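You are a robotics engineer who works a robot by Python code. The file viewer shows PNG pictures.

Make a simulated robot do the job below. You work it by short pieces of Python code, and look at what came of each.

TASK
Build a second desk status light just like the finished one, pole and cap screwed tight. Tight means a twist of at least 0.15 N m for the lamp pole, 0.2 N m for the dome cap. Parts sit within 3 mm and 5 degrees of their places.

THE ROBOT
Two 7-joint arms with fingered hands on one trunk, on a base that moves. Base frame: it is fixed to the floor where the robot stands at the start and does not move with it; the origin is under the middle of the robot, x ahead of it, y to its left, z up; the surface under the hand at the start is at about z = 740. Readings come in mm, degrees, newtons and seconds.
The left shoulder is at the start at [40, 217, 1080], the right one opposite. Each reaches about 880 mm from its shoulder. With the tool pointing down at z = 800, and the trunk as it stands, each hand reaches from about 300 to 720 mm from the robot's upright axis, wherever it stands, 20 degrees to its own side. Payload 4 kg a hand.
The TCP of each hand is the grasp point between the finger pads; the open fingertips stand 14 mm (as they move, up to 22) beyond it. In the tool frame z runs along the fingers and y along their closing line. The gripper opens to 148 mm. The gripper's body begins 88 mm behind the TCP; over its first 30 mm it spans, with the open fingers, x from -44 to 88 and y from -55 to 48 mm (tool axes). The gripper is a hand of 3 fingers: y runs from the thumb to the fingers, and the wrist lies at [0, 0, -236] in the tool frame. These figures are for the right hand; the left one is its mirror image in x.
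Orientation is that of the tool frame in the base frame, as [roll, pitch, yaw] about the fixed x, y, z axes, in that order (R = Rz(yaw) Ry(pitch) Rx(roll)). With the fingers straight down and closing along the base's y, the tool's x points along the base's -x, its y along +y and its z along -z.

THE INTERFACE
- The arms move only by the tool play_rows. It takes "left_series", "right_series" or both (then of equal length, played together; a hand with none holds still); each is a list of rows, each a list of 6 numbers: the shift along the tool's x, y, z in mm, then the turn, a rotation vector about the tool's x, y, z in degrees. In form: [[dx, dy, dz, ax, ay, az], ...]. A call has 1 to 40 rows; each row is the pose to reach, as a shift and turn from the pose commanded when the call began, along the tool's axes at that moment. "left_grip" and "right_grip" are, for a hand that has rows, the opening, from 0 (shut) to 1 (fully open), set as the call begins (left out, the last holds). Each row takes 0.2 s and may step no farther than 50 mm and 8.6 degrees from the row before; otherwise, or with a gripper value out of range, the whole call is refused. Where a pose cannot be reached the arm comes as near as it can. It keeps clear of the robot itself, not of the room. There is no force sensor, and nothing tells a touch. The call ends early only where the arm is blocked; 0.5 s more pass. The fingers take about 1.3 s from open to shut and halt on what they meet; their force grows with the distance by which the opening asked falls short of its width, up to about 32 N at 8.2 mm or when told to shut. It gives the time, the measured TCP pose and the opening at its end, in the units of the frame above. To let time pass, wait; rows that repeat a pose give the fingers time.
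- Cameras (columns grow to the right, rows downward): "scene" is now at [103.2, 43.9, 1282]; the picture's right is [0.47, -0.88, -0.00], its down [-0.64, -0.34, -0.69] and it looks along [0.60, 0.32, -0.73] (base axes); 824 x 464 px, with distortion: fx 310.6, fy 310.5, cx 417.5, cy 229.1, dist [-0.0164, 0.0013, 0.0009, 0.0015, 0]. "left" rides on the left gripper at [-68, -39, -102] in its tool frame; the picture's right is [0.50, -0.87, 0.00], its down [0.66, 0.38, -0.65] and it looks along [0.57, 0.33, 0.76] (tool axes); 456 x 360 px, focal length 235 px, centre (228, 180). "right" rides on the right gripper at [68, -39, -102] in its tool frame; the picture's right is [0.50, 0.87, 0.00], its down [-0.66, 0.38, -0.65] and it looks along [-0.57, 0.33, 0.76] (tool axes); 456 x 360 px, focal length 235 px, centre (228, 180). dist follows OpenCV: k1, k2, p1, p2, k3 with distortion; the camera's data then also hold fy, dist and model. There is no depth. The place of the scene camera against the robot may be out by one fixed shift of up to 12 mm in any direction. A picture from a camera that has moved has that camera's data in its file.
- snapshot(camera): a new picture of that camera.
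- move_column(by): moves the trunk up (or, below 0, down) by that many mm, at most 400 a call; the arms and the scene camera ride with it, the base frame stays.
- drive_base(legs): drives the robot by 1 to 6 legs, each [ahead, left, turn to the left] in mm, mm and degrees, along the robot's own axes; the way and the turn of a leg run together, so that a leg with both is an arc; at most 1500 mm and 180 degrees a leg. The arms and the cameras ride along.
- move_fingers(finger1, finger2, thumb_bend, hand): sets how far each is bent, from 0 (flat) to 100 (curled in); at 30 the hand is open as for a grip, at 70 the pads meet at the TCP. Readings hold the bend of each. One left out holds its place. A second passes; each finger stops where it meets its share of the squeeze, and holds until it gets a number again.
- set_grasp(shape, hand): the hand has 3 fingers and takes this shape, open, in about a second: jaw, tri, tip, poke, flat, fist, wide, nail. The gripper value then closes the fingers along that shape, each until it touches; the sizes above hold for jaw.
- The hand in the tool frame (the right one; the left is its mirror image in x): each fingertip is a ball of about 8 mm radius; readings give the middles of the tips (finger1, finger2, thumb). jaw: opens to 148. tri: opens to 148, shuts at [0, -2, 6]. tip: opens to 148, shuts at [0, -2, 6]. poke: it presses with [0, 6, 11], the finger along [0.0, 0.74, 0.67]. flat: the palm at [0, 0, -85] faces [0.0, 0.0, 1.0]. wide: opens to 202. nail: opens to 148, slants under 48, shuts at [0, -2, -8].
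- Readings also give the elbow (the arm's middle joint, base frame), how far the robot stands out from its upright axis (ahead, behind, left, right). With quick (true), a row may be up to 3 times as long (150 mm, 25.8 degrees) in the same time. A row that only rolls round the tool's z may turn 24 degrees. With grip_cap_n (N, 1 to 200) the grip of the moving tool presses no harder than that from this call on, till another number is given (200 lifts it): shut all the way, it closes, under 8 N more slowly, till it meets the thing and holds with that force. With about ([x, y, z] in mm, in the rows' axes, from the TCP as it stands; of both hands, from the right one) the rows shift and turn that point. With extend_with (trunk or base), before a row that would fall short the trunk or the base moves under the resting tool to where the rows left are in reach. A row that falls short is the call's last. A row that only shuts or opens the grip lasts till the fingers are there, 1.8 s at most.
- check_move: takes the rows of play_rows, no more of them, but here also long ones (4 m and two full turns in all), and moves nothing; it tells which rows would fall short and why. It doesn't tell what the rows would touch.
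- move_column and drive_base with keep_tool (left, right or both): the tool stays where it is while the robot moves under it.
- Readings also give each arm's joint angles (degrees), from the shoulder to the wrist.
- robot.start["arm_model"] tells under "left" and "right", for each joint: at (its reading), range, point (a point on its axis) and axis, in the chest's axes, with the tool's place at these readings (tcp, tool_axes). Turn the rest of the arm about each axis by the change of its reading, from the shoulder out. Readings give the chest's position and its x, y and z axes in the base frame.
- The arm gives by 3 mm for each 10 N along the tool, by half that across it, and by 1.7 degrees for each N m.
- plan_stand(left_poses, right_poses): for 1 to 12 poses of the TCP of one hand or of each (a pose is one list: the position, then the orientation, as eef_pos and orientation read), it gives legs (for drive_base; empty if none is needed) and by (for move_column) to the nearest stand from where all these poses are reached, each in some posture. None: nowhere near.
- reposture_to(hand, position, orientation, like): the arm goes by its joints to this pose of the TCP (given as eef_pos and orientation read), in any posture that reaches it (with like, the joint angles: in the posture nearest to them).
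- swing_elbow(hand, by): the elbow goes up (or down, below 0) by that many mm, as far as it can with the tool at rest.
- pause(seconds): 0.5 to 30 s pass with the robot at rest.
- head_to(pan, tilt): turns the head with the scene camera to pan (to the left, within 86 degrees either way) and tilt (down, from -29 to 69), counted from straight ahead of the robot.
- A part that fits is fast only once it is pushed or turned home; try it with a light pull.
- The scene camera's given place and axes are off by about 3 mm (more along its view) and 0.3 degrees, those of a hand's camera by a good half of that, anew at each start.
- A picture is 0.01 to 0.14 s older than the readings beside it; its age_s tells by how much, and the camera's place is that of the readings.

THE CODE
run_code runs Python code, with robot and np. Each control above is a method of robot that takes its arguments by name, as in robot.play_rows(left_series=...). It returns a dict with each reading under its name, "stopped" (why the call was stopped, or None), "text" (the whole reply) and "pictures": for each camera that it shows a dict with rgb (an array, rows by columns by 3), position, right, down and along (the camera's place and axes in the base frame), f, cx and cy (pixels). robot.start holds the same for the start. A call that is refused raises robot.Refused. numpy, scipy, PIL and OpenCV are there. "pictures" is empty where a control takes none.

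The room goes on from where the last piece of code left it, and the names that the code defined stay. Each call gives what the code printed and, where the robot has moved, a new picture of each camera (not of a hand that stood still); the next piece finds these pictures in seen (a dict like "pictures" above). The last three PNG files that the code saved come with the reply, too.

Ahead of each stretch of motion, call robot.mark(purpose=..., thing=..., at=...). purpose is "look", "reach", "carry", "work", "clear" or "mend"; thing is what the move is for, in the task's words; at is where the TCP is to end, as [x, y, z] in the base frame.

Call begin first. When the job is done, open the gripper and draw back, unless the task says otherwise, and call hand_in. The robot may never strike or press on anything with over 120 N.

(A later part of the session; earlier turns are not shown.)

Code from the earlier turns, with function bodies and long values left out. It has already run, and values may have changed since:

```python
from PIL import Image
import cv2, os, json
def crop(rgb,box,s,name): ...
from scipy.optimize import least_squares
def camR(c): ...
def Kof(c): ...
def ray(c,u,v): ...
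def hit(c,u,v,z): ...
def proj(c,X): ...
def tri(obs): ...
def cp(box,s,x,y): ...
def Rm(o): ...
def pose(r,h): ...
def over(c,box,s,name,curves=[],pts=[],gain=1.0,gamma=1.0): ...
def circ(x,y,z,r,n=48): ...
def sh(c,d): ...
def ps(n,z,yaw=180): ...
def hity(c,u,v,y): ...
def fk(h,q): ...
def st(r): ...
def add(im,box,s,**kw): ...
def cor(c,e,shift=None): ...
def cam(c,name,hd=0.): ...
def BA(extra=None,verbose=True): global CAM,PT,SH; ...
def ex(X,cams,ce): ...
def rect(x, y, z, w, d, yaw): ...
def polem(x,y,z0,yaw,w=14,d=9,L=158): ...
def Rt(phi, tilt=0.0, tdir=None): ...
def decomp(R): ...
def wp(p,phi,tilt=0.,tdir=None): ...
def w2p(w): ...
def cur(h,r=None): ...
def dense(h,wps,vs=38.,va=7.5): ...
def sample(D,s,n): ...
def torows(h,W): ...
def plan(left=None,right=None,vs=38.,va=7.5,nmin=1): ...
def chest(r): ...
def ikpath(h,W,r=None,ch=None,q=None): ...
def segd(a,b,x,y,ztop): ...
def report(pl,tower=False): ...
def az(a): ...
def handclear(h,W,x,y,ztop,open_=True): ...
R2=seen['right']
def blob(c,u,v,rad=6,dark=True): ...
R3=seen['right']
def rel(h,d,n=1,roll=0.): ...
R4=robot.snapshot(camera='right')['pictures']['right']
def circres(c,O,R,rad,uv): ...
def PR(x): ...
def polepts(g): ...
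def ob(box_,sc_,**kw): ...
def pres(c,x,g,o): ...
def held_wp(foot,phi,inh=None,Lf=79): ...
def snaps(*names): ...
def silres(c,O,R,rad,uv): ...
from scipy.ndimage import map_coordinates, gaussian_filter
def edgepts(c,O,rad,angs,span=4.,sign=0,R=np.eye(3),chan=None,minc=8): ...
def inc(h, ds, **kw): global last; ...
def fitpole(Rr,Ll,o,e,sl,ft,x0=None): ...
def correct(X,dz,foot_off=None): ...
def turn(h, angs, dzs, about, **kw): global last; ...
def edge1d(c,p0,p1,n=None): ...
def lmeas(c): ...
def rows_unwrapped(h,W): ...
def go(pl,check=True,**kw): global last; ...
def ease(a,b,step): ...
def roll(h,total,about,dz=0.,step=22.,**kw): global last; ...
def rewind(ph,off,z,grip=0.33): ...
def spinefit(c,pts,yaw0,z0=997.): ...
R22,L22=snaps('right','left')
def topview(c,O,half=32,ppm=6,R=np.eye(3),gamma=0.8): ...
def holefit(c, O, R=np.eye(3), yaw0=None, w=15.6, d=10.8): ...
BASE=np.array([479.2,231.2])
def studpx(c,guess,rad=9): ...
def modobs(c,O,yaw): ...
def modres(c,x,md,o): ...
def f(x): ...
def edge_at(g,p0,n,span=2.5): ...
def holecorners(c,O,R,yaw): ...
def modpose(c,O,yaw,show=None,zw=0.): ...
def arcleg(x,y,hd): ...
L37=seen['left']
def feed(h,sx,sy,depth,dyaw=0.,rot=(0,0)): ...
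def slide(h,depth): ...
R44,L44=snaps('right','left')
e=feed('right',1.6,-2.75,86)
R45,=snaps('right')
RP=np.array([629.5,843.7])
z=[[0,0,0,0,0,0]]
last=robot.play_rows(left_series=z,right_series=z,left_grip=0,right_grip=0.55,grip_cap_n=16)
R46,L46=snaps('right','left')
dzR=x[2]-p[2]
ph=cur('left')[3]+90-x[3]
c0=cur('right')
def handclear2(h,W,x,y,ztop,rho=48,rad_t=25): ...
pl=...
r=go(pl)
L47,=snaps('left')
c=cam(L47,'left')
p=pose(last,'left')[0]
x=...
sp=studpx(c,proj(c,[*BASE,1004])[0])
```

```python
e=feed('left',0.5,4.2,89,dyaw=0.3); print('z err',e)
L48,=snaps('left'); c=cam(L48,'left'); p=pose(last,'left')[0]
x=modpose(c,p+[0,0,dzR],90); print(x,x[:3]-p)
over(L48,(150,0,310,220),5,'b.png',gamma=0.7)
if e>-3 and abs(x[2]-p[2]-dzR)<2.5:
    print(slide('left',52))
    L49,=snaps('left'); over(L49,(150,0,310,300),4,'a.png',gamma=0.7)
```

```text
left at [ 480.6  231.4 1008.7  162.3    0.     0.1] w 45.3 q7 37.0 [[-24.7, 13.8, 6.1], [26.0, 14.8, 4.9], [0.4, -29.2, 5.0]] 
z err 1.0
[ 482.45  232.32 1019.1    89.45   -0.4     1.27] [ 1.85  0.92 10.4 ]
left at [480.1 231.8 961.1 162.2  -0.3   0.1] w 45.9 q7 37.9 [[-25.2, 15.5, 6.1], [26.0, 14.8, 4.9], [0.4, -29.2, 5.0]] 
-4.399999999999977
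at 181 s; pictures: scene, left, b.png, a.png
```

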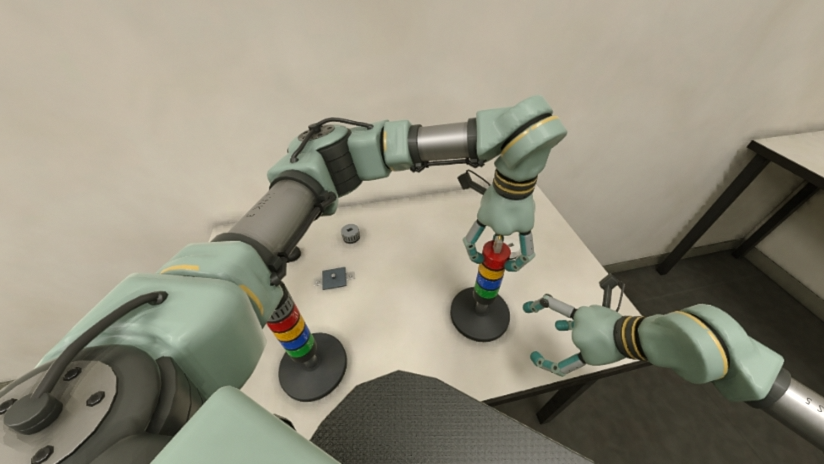

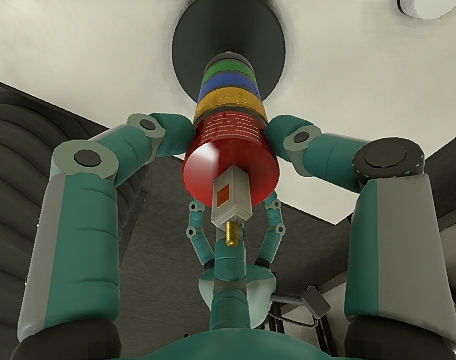

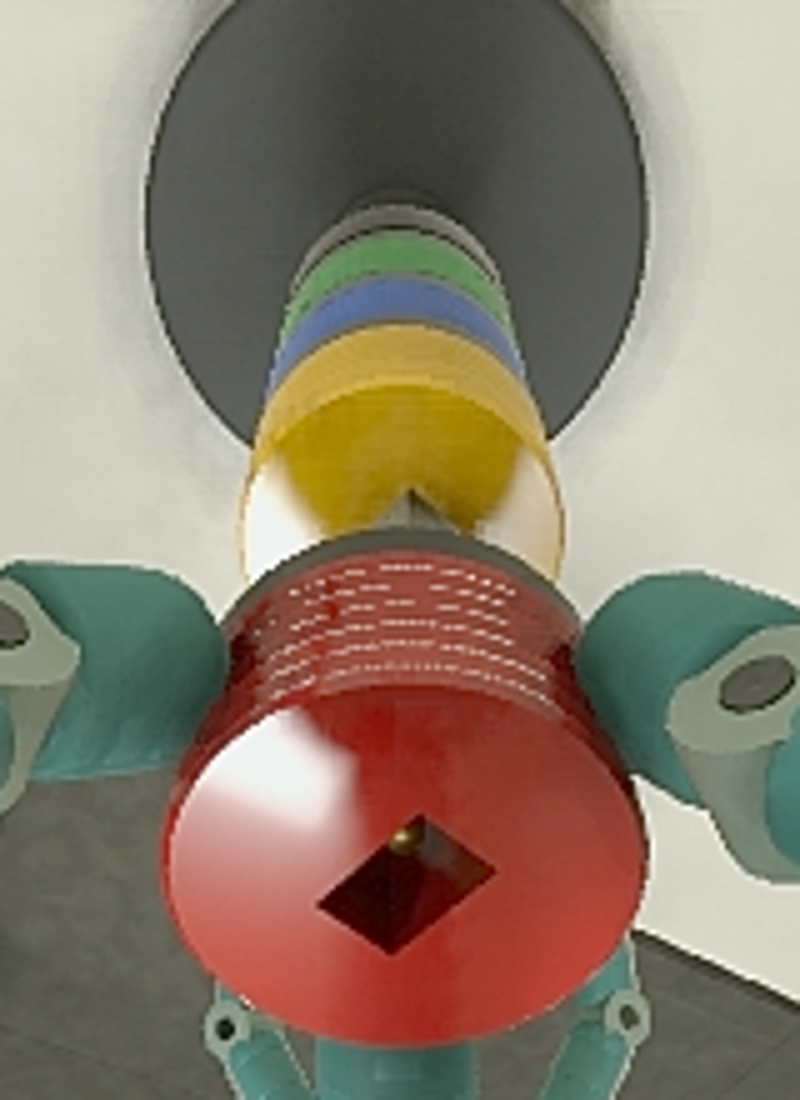

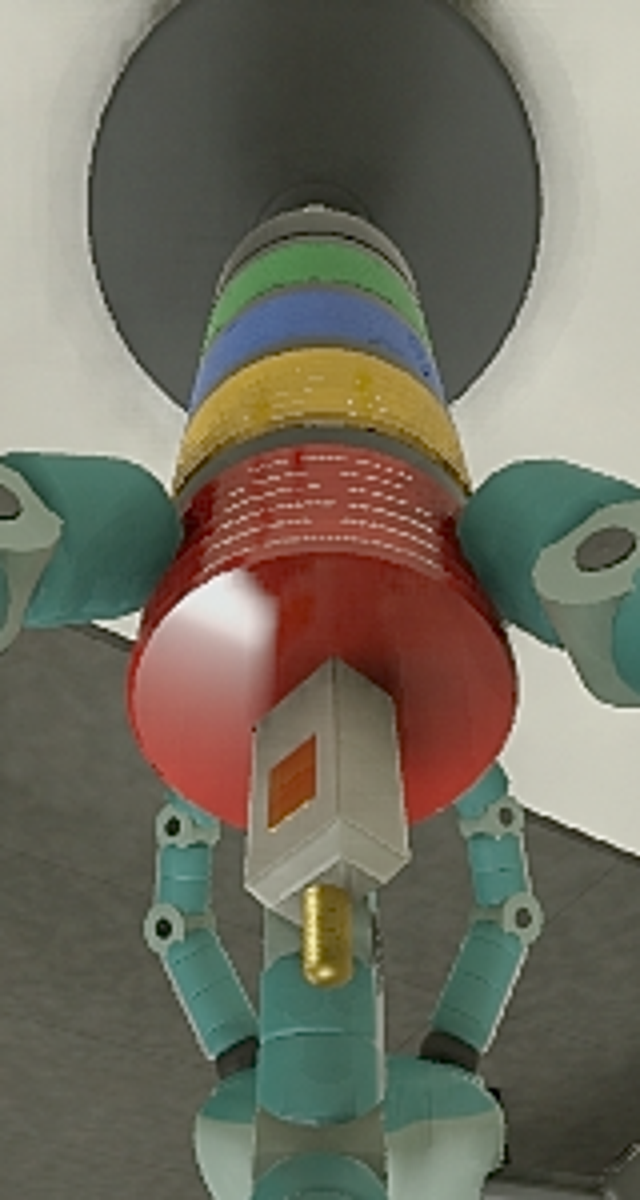

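```python
robot.mark(purpose='clear',thing='red module',at=[*BASE,1050])
last=robot.play_rows(left_series=[[0,0,0,0,0,0]],left_grip=0.55)
print(cur('left').round(1))
EP=np.array([727.5,567.]); c0=cur('left')
pl=plan(left=[c0+np.r_[0,0,65,0,0,0],wp([497,250,1052],158),wp([630,430,1010],132),wp([715,552,895],113),wp([*EP,840],108),wp([*EP,763],108)])
report(pl)
o=ikpath('left',pl['left'])
for q,pts,e in o[-6:]: print(q.round(),pts[3].round(),segd(pts[1],pts[3],360,596,1020).round(),segd(pts[3],pts[5],360,596,1020).round())
```

```text
[480.5 232.9 956.4 162.3  -0.1   0.3]
left 20 q [  68.   47.  -85.   46. -118.   86.  -71.] elbow [ 477.  656. 1085.] err 0.01 to model (upper,fore,hand) [ 99. 146. 316.] to tower [307. 188.]
every row is in reach
left fingertips at the last pose, as now bent (base frame): [[762.0, 602.0, 759.0], [682.0, 576.0, 758.0], [745.0, 520.0, 759.0]]
[  83.   55.  -88.   63. -123.  102.  -63.] [ 476.  693. 1154.] 151.0 202.0
[  79.   53.  -88.   57. -122.   97.  -69.] [ 477.  685. 1137.] 139.0 188.0
[  75.   51.  -86.   53. -120.   92.  -70.] [ 478.  676. 1117.] 125.0 172.0
[  71.   49.  -85.   50. -119.   89.  -70.] [ 477.  666. 1099.] 111.0 158.0
[  69.   48.  -85.   47. -118.   87.  -71.] [ 477.  658. 1088.] 102.0 149.0
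[  68.   47.  -85.   46. -118.   86.  -71.] [ 477.  656. 1085.] 99.0 146.0
at 182 s; pictures: scene, left
```

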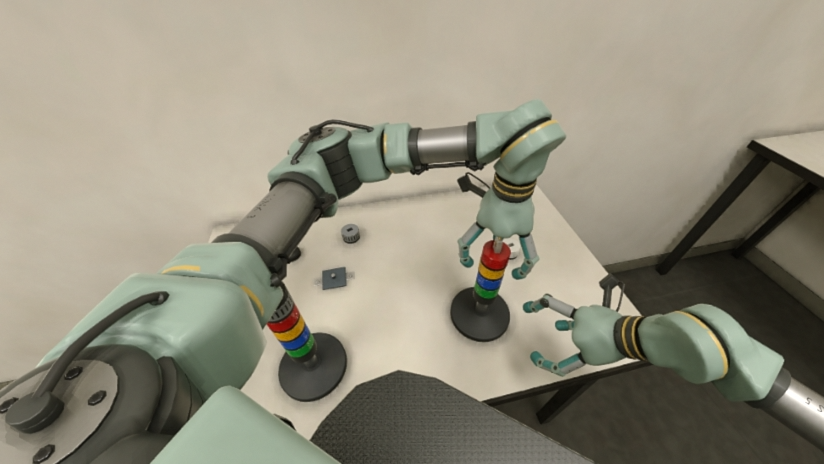

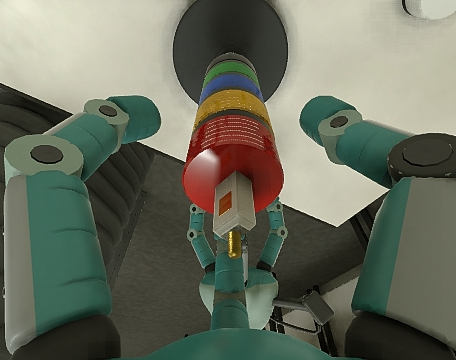

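```python
def armclear(h):
    q=last[h+'_joint angles']; c,Cx=chest(last); pts=fk(h,q)[2]@Cx.T+c; return segd(pts[1],pts[3],360,596,1020).round(),segd(pts[3],pts[5],360,596,1020).round()
robot.mark(purpose='reach',thing='grey buzzer module',at=[*EP,763])
pl=plan(left=[c0+np.r_[0,0,65,0,0,0],wp([497,250,1052],158),wp([630,430,1010],132),wp([715,552,900],113),wp([*EP,850],108)])
r=go(pl); print(armclear('left'))
last=robot.swing_elbow(hand='left',by=70); print(last['stopped'],cur('left').round(1),last['left_elbow'],last['left_joint angles'],armclear('left'))
L50,=snaps('left')
XE=modpose(cam(L50,'left'),np.r_[EP,773],36,'b.png',zw=2); print('grey',XE)
report(plan(left=[wp([*XE[:2],763],108)]))
```

```text
left at [729.8 567.3 851.4 107.9   0.1  -0.5] err [ 2.3  0.3  1.4 -0.1  0.1 -0.5] w 80.6 q [79.8, 53.6, -89.7, 58.6, -120.1, 95.1, -68.1] elbow [474.6, 693.0, 1135.4]
(np.float64(141.0), np.float64(190.0))
None [730.  567.8 851.1 108.   -0.   -0.3] [486.7, 667.3, 1199.8] [99.6, 48.5, -134.3, 58.5, -83.7, 73.7, -63.9] (np.float64(177.0), np.float64(234.0))
grey [727.22 568.78 773.26  34.33   0.06  -0.15]
left 5 q [  84.   44. -129.   46.  -78.   67.  -69.] elbow [ 493.  635. 1135.] err 0.01 to model (upper,fore,hand) [132. 180. 368.] to tower [412. 398.]
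every row is in reach
left fingertips at the last pose, as now bent (base frame): [[759.0, 603.0, 758.0], [679.0, 577.0, 757.0], [742.0, 521.0, 758.0]]
at 188 s; pictures: scene, left, b.png
```

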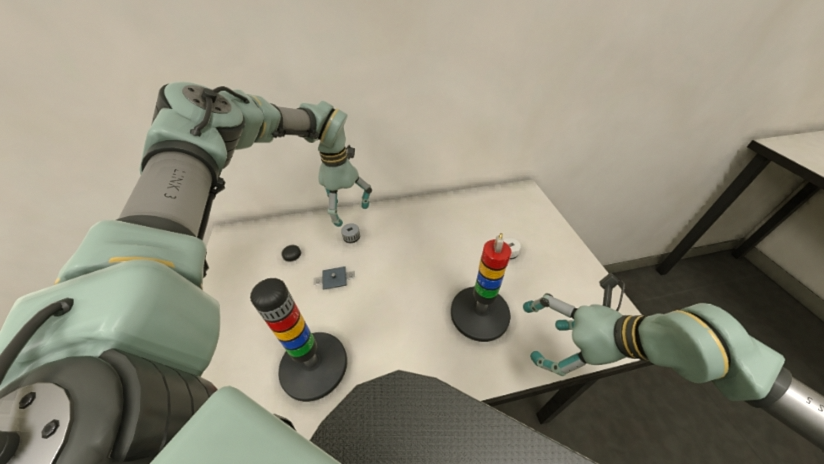

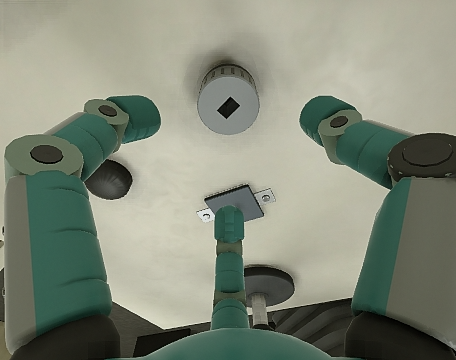

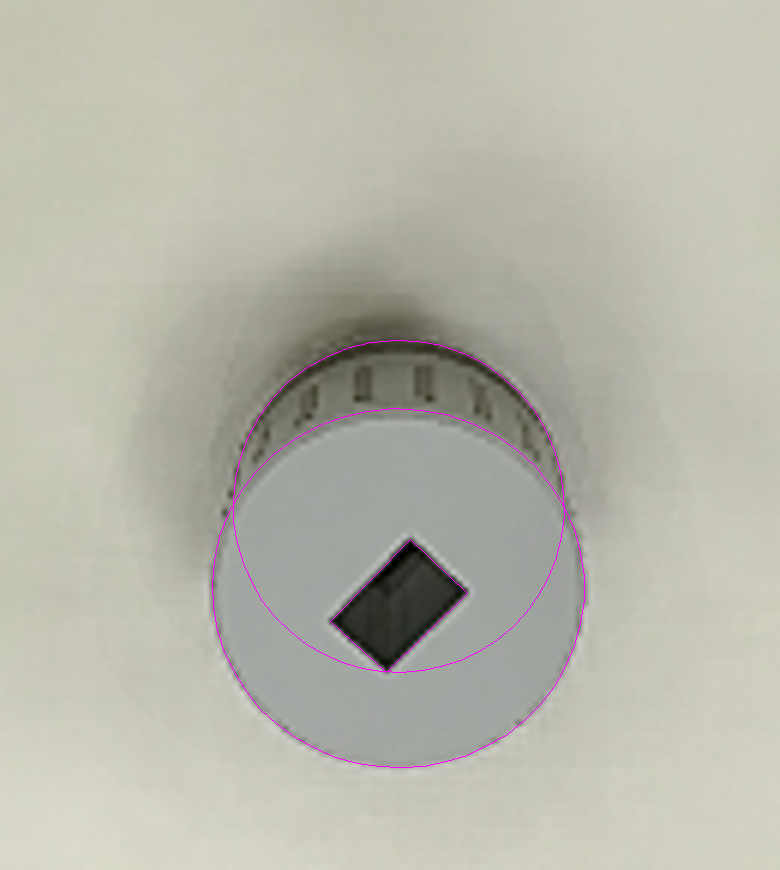

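```python
EP=np.array([727.7,568.3])
r=go(plan(left=[wp([*EP,800],108),wp([*EP,763.5],108)],vs=20)); print(armclear('left'))
last=robot.play_rows(left_series=[[0,0,0,0,0,0]],left_grip=0,grip_cap_n=16); print(last['left_grip_width'],last['left_fingertips'])
L51,=snaps('left'); p=pose(last,'left')[0]; x=modpose(cam(L51,'left'),p+[0,0,10],34,'b.png'); print(x,x[:3]-p); dzE=x[2]-p[2]; ph=cur('left')[3]+90-x[3]
robot.mark(purpose='carry',thing='grey buzzer module',at=[*BASE,991])
pl=plan(left=[wp([*EP,795],108),wp([690,510,960],119),wp([590,380,1080],141),wp([*BASE,1098],ph)]); report(pl)
r=go(pl); print(r['left_fingertips'])
L52,=snaps('left'); c=cam(L52,'left'); p=pose(last,'left')[0]
for zw in(0,5):
    x=modpose(c,p+[0,0,dzE],90,'a.png',zw=zw); O,R=PR(x); print(x,'bottom',O-32*R[:,2])
sp=studpx(c,proj(c,[*BASE,1004])[0],7); print(sp,hit(c,*sp,1005.7))
over(c,(200,55,260,115),14,'c.png',gamma=0.8,curves=polem(*hit(c,*sp,1005.7)[:2],840.2,90,14.6,9.7,157.6)[1:2],pts=[hit(c,*sp,1005.7)])
```

```text
left at [727.2 568.5 765.1 108.1   0.1  -0.3] err [-0.5  0.2  1.6  0.1  0.1 -0.3] w 80.6 q [83.6, 46.0, -123.4, 49.0, -85.6, 69.1, -65.5] elbow [489.8, 651.1, 1136.6]
(np.float64(133.0), np.float64(180.0))
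44.9 [[-24.8, 15.6, 6.0], [27.7, 14.7, 4.6], [-0.3, -29.0, 6.1]]
[725.87 568.99 773.79  36.18   0.69   0.55] [-1.33  0.59  8.99]
left 18 q [ 123.   21. -113.   92.  -88.   96.   42.] elbow [ 451.  508. 1364.] err 0.01 to model (upper,fore,hand) [136. 184. 318.] to tower [421. 319.]
every row is in reach
left fingertips at the last pose, as now bent (base frame): [[473.0, 259.0, 1092.0], [457.0, 209.0, 1094.0], [507.0, 221.0, 1092.0]]
left at [ 479.3  230.4 1098.8  162.    -0.2    0.1] err [ 0.1 -0.8  0.8  0.1 -0.2  0.1] w 45.2 q [121.1, 22.1, -108.3, 92.8, -92.7, 100.6, 42.9] elbow [457.0, 517.1, 1351.0]
[[-25.8, 14.7, 6.4], [25.4, 15.0, 5.1], [0.2, -29.4, 4.9]]
[ 479.72  230.76 1109.75   89.43   -0.95    1.25] bottom [ 479.02  230.23 1077.76]
[ 478.73  229.85 1108.09   89.42   -0.      0.66] bottom [ 478.36  229.85 1076.09]
[227.78  95.87] [ 480.29  232.17 1005.7 ]
at 196 s; pictures: scene, left, b.png, a.png, c.png
```

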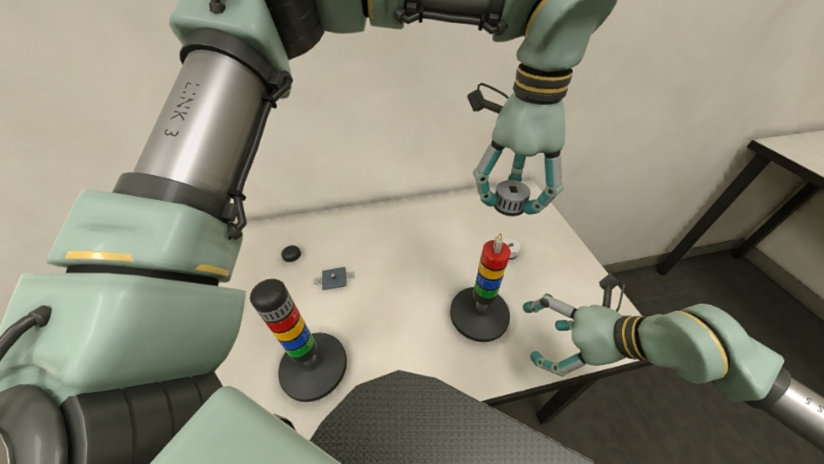

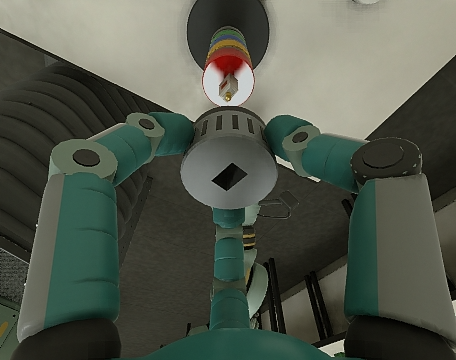

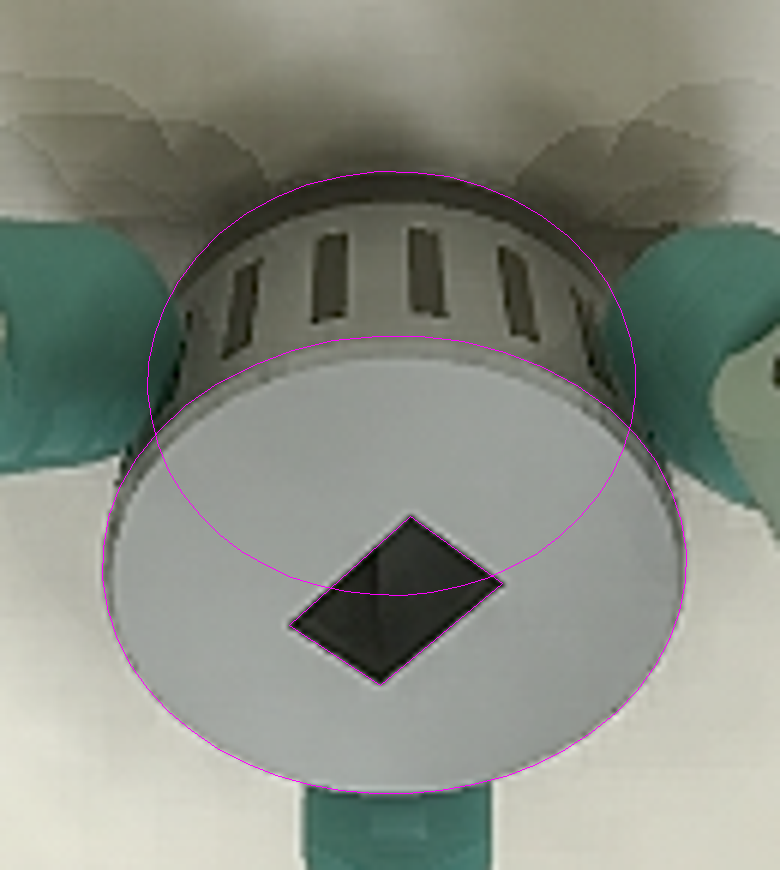

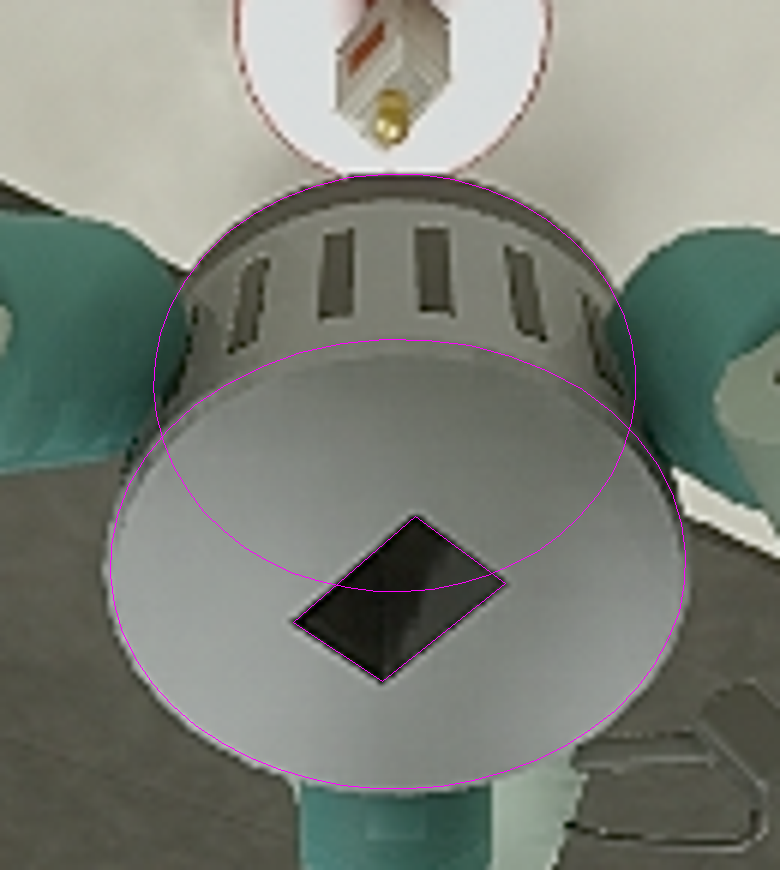

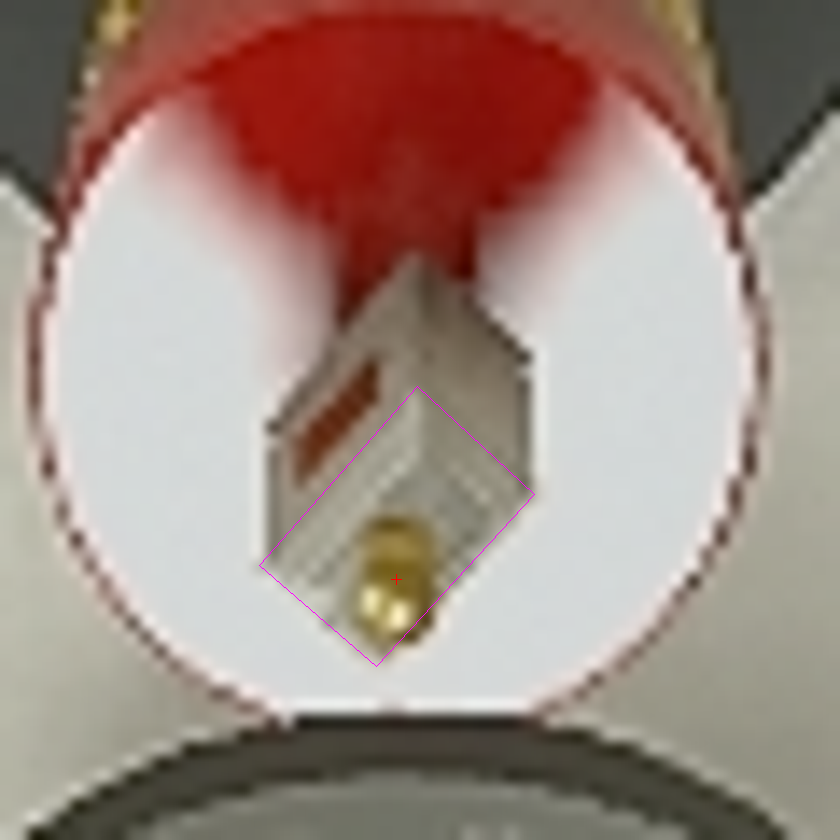

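```python
e=feed('left',1.6,2.1,88,dyaw=0.5); print('z err',e)
L53,=snaps('left'); c=cam(L53,'left'); p=pose(last,'left')[0]
x=modpose(c,p+[0,0,dzE],90); print(x,x[:3]-p)
over(L53,(150,0,310,220),5,'b.png',gamma=0.7)
if e>-3 and abs(x[2]-p[2]-dzE-1)<2.5:
    print(slide('left',21))
    L54,=snaps('left'); over(L54,(150,0,310,240),5,'a.png',gamma=0.7)
```

```text
left at [ 481.1  233.6 1010.3  162.3   -0.1    0.1] w 45.2 q7 52.0 [[-25.8, 14.7, 6.4], [25.4, 15.0, 5.1], [0.2, -29.4, 4.9]] 
z err 0.5
[ 480.06  231.93 1021.05   89.71   -1.85    2.2 ] [-1.04 -1.67 10.75]
left at [480.9 233.2 992.9 162.5  -0.2  -0. ] w 45.5 q7 53.7 [[-25.1, 15.3, 4.9], [26.9, 14.3, 4.6], [0.2, -29.4, 4.9]] 
-3.6000000000000227
at 199 s; pictures: scene, left, b.png, a.png
```

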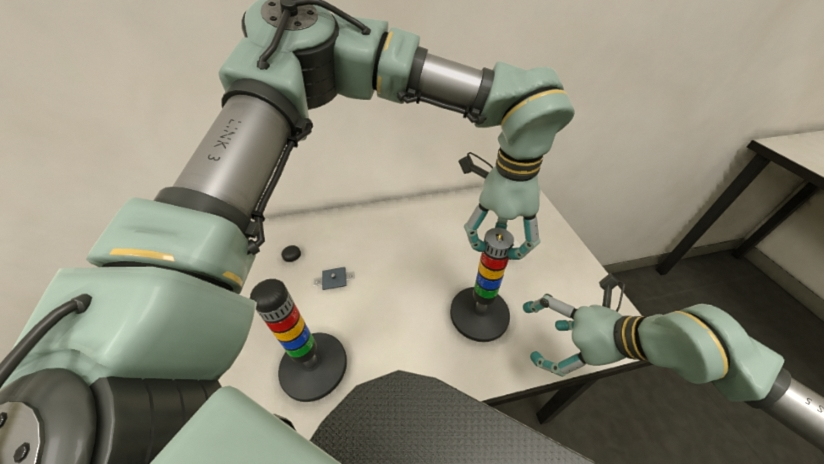

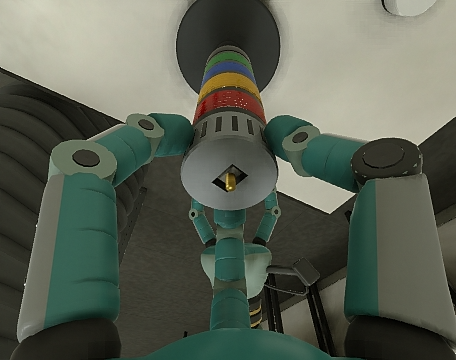

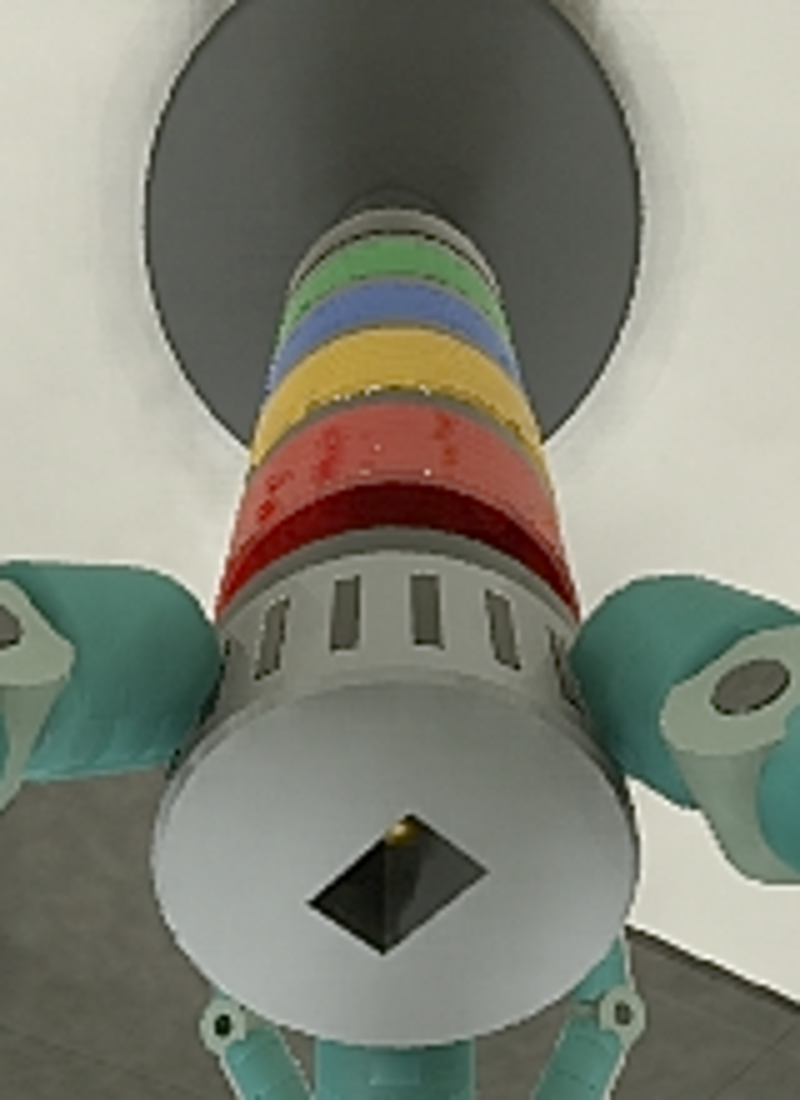

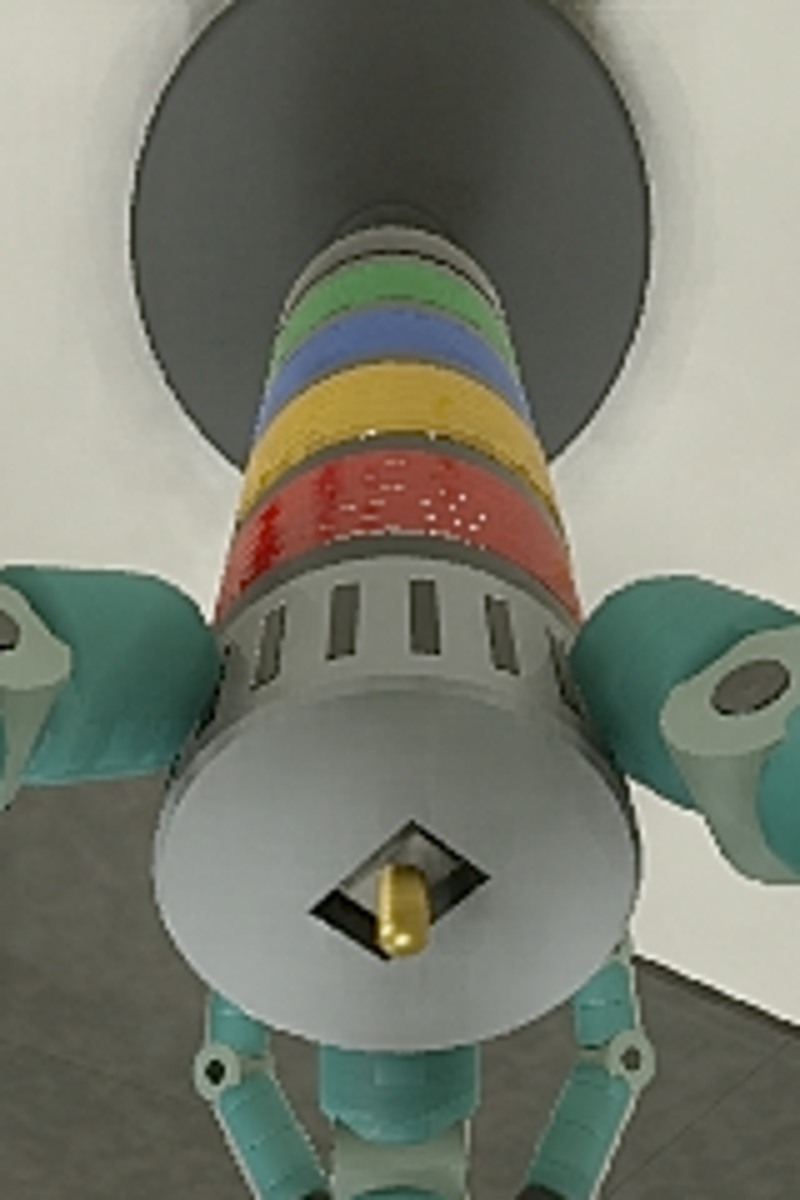

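```python
CP=np.array([653.,713.])
def capm(x,y,z0,prof=((25,0),(25,12),(20,18),(10,21))): return [circ(x,y,z0+h,r) for r,h in prof]
tl=[]
for c,nm in((L44,'left'),(L50,'left'),(R3,'right'),(R46,'right'),(R22,'right'),(R2,'right')):
    c=cam(c,nm); u=proj(c,[*CP,752])[0]; d=np.linalg.norm(c['position']-[*CP,752]); hw=int(50*235/d*1.1)+1
    over(c,(int(u[0])-hw,int(u[1])-hw,int(u[0])+hw,int(u[1])+hw),400/(2*hw),'t.png',gamma=0.55,curves=capm(*CP,741 if nm=='left' else 739)); tl.append(np.array(Image.open('t.png').resize((400,400))))
Image.fromarray(np.vstack([np.hstack(tl[:3]),np.hstack(tl[3:])])).save('a.png'); os.remove('t.png')
over(R46,(400,170,456,330),6,'b.png',gamma=0.6)
over(R44,(400,190,456,290),9,'c.png',gamma=0.6)
```

```text
at 199 s; pictures: a.png, b.png, c.png
```

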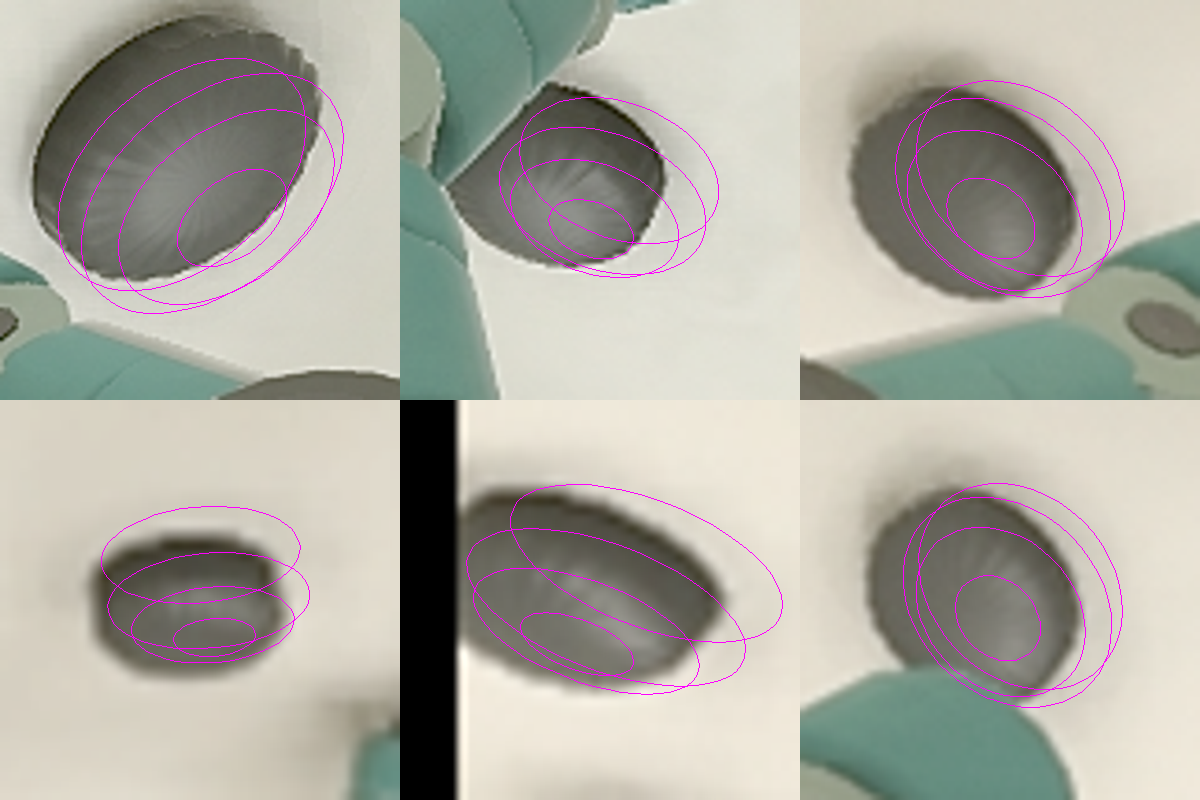

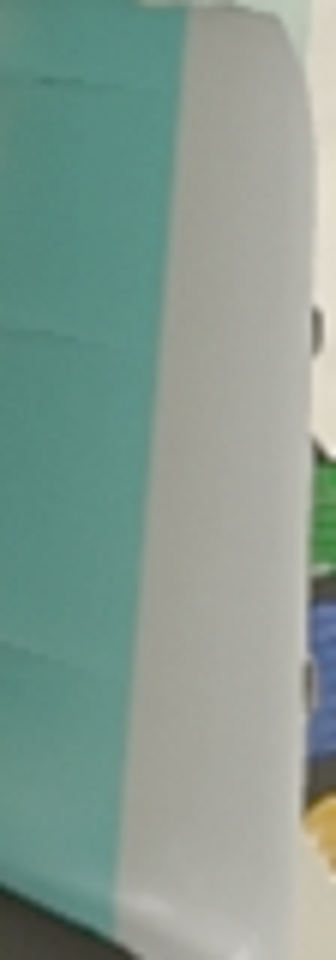

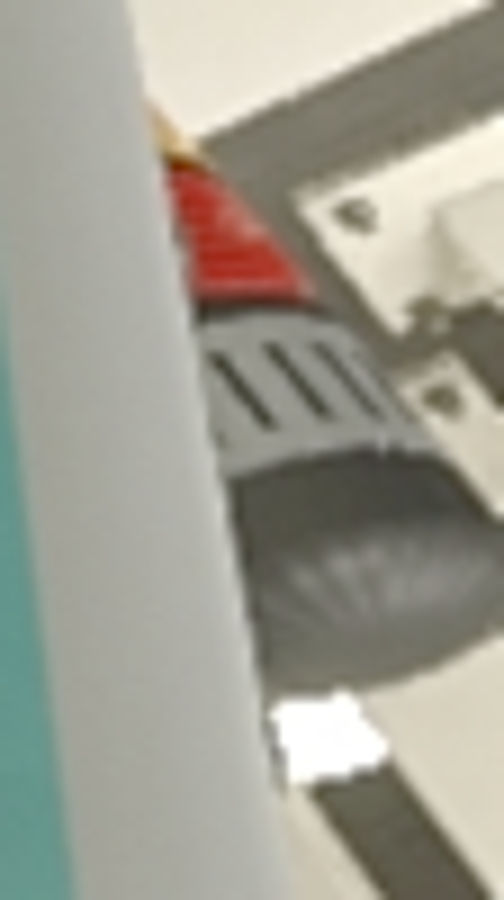

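```python
from scipy.ndimage import label
def caplocal(r,hc,hd,n=72):
    t=np.linspace(0,2*np.pi,n,endpoint=False); P_=[np.c_[r*np.cos(t),r*np.sin(t),0*t]]
    for a in np.radians(np.arange(0,91,10)): P_.append(np.c_[r*np.cos(a)*np.cos(t),r*np.cos(a)*np.sin(t),0*t+hc+hd*np.sin(a)])
    return np.vstack(P_)
def outline(c,u,Rmax,angs):
    g=c['rgb'].astype(float).mean(2); out=[]
    for a in angs:
        t=np.arange(0.4*Rmax,Rmax,0.25); xy=u+t[:,None]*az(a)
        if xy.min()<1 or xy[:,0].max()>g.shape[1]-2 or xy[:,1].max()>g.shape[0]-2: continue
        pr=map_coordinates(g,[xy[:,1],xy[:,0]],order=1); m=pr[4:]-pr[:-4]; tt=t[2:-2]; i=m.argmax(); lo,hi=max(0,i-4),i+5; w=np.clip(m[lo:hi]-.5*m[i],0,None)
        if m[i]>12: out.append(u+az(a)*(w@tt[lo:hi])/w.sum())
    return np.array(out)
def hullres(c,Pw,E):
    Q=proj(c,Pw); D=np.array([az(a) for a in np.arange(0,360,3)]); h=(Q@D.T).max(0); return (E@D.T-h).max(1)
views=[]
for c,nm,u,Rm_,angs in((L44,'left',(390,71),52,range(0,360,10)),(R3,'right',(111,103),32,range(60,360,10)),(R46,'right',(280,280),14,range(0,360,15)),(R45,'right',(274,252),13,range(0,360,15)),(R4,'right',(108,104),32,range(0,360,10)),(L37,'left',(103,47),25,range(0,360,10))):
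    c=cam(c,nm); views.append((c,outline(c,np.array(u,float),Rm_,angs),741 if nm=='left' else 739.3))
def f(x): return np.concatenate([hullres(c,caplocal(*x[2:5])+[x[0]+x[5+2*i],x[1]+x[6+2*i],z0],E) for i,(c,E,z0) in enumerate(views)]+[x[5:]*0.3])
s=least_squares(f,np.r_[660,720,25,14,8,np.zeros(2*len(views))],loss='soft_l1',f_scale=.4); print(s.x,np.median(np.abs(s.fun)))
CP=s.x[:2]; CD=s.x[2:5]
over(views[0][0],(340,20,450,120),8,'a.png',gamma=0.55,curves=capm(CP[0]+s.x[5],CP[1]+s.x[6],741,((CD[0],0),(CD[0],CD[1]),(1,CD[1]+CD[2]))))
```

```text
[660.77 721.77  24.48  12.65   5.4   -0.83   0.97   0.31  -0.1    1.45  -0.23  -0.51   0.22   0.38  -1.05  -0.49   0.15] 0.13999357588011474
at 199 s; pictures: a.png
```

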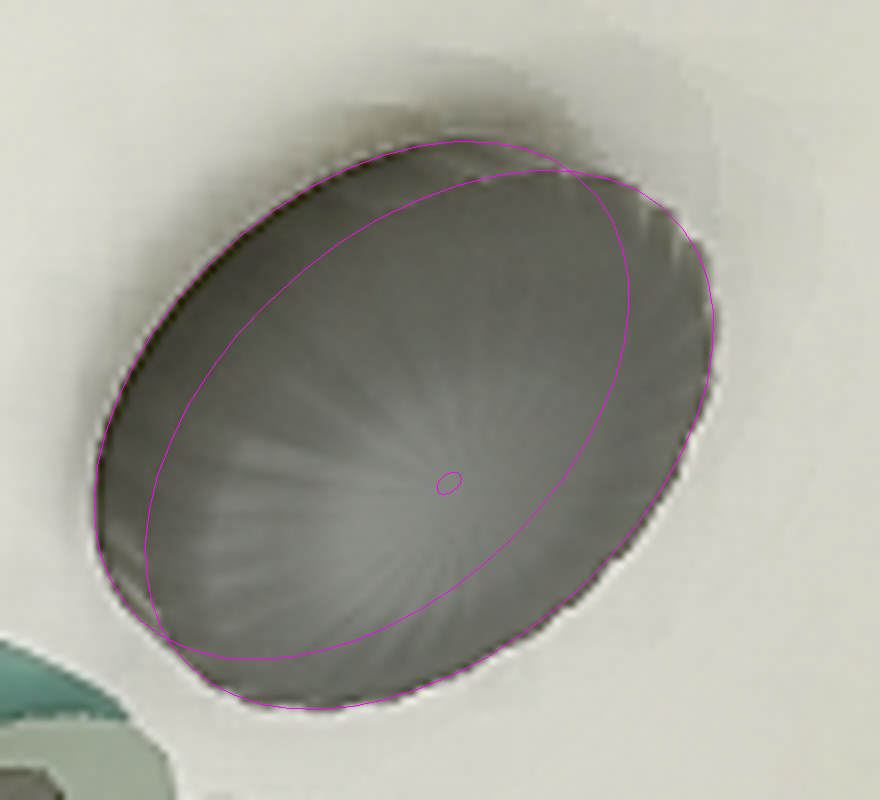

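```python
robot.mark(purpose='clear',thing='grey buzzer module',at=[*BASE,1050])
last=robot.play_rows(left_series=[[0,0,0,0,0,0]],left_grip=0.55)
L55,S55=snaps('left','scene'); c=cam(L55,'left'); r55=last
sp=studpx(c,proj(c,[*BASE,1006])[0],14); print(cur('left'),sp); over(c,(150,60,310,240),5,'b.png',gamma=0.7)
BASE=np.array([480.,231.3]); CP=np.array([660.7,721.8]); c0=cur('left')
RPp=BASE+50*az(225)
pl=plan(left=[c0+np.r_[0,0,40,0,0,0],wp([500,275,1056],165),wp([590,520,1030],181),wp([652,700,900],197),wp([*CP,835],200)],
        right=[wp([*(BASE+75*az(225)),812],225,40),wp([*RPp,784],225,40),wp([*RPp,780],225,40)])
report(pl); print(handclear('left',pl['left'],360,596,1000))
o=ikpath('left',plan(left=[c0+np.r_[0,0,40,0,0,0],wp([500,275,1056],165),wp([590,520,1030],181),wp([652,700,900],197),wp([*CP,756],200)])['left']); q,pts,e=o[-1]; print(q,segd(pts[1],pts[3],360,596,1020),segd(pts[3],pts[5],360,596,1020))
```

```text
[480.7  234.7  988.   162.3   -0.1    0.03] [230.66 191.09]
left 20 q [ 101.   72. -130.   71.  -97.   75.   22.] elbow [ 417.  792. 1189.] err 0.01 to model (upper,fore,hand) [200. 255. 243.] to tower [390. 224.]
right 20 q [  53.   27.  -79.  100. -137.   58.  -19.] elbow [116. -80. 980.] err 0.0 to model (upper,fore,hand) [621. 508. 409.] to tower [474. 199.]
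every row is in reach
left fingertips at the last pose, as now bent (base frame): [[624.0, 750.0, 830.0], [652.0, 672.0, 830.0], [706.0, 737.0, 831.0]]
right fingertips at the last pose, as now bent (base frame): [[464.0, 158.0, 761.0], [405.0, 217.0, 761.0], [473.0, 227.0, 807.0]]
147
[  85.26   66.68 -126.71   63.42  -87.22   62.07   21.54] 172.1048436736498 223.96341791693808
at 200 s; pictures: scene, left, b.png
```

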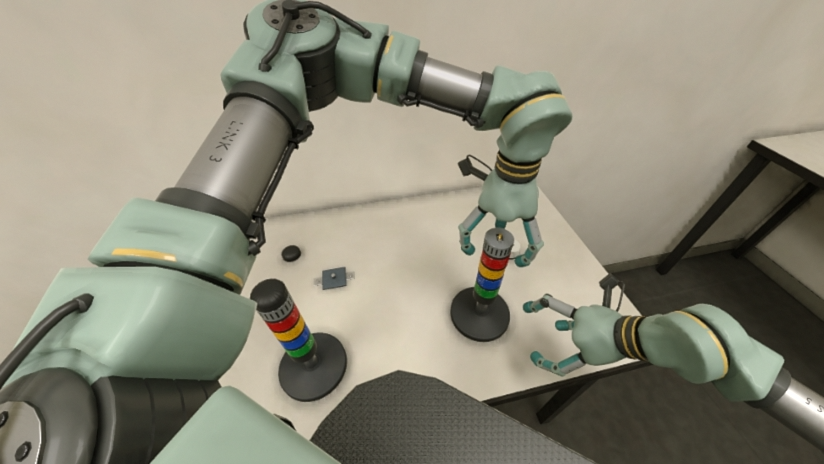

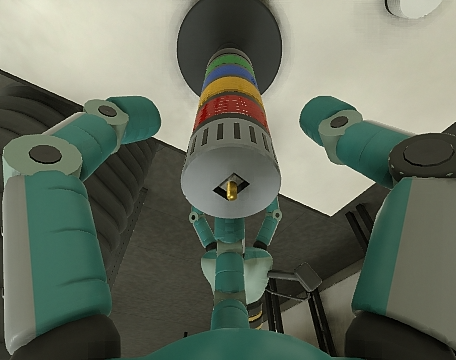

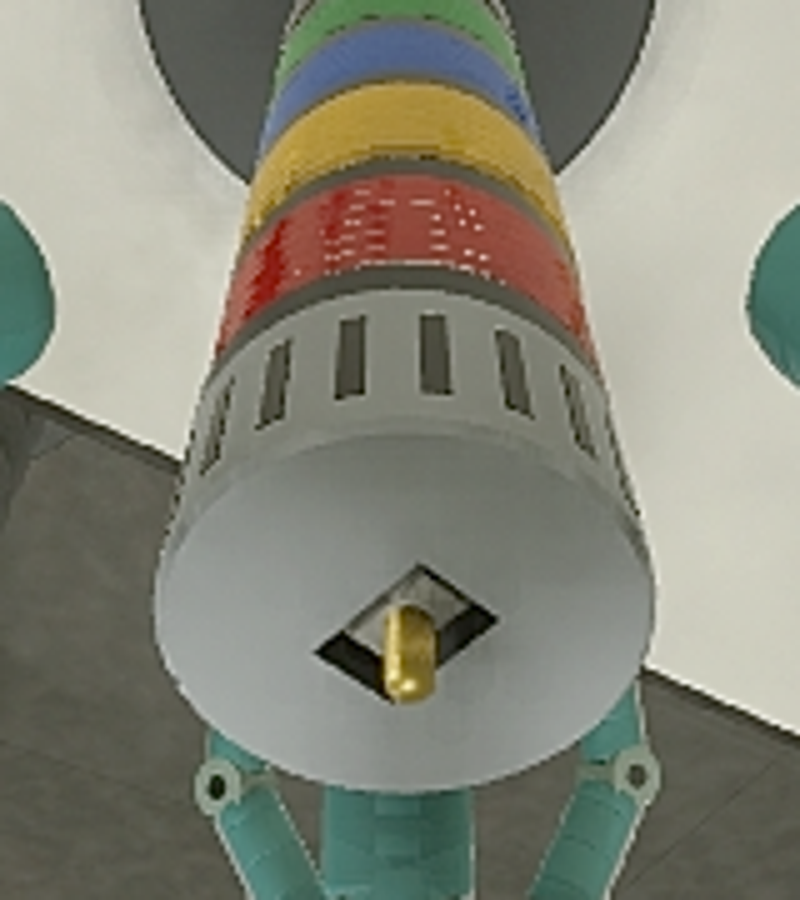

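```python
RPp=BASE+52*az(225)
robot.mark(purpose='reach',thing='dome cap (the right hand goes to hold the base)',at=[*CP,756])
pl=plan(left=[c0+np.r_[0,0,40,0,0,0],wp([500,275,1056],165),wp([590,520,1030],181),wp([652,700,900],197),wp([*CP,835],200)],
        right=[wp([*(BASE+80*az(225)),815],225,40),wp([*RPp,786],225,40)])
r=go(pl,right_grip=0,grip_cap_n=200); print(armclear('left'))
L56,R56=snaps('left','right'); c=cam(L56,'left')
def capfit(c,guess,z0,Rm_,angs,fixz=True):
    u=proj(c,np.r_[guess,z0+8])[0]; E=outline(c,u,Rm_,angs)
    s=least_squares(lambda x:hullres(c,caplocal(*CD)+[x[0],x[1],z0 if fixz else x[2]],E),np.r_[guess,z0],loss='soft_l1',f_scale=.4); return s.x,np.median(np.abs(s.fun))
x,e=capfit(c,CP,741,45,range(0,360,10)); print(x,e,capfit(c,CP,741,45,range(0,360,10),False))
over(c,(170,30,290,150),8,'a.png',gamma=0.55,curves=capm(x[0],x[1],741,((CD[0],0),(CD[0],CD[1]),(1,CD[1]+CD[2]))))
over(cam(R56,'right'),(0,0,340,200),3.4,'b.png',gamma=0.6,curves=[circ(*BASE,750,68.4),circ(*BASE,763.5,12.7),circ(*BASE,838.7,25)])
```

```text
left at [660.1 722.7 837.2 199.9  -0.    0.3] err [-0.6  0.9  2.2 -0.1 -0.   0.3] w 81.0 q [97.0, 73.8, -121.7, 72.6, -102.5, 79.3, 21.2] elbow [408.2, 801.3, 1178.1]
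right at [442.1 197.6 787.5 225.3  28.4 -28.1] err [-1.1  3.1  1.5  0.3  0.1  0.1] w 0.0 q [53.4, 27.7, -78.2, 102.5, -137.1, 59.0, -18.0] elbow [115.2, -83.5, 981.5]
(np.float64(199.0), np.float64(254.0))
[660.37 722.15 741.  ] 0.3624487953163822 (array([660.62, 723.01, 743.5 ]), np.float64(0.17495695151573898))
at 205 s; pictures: scene, right, left, a.png, b.png
```

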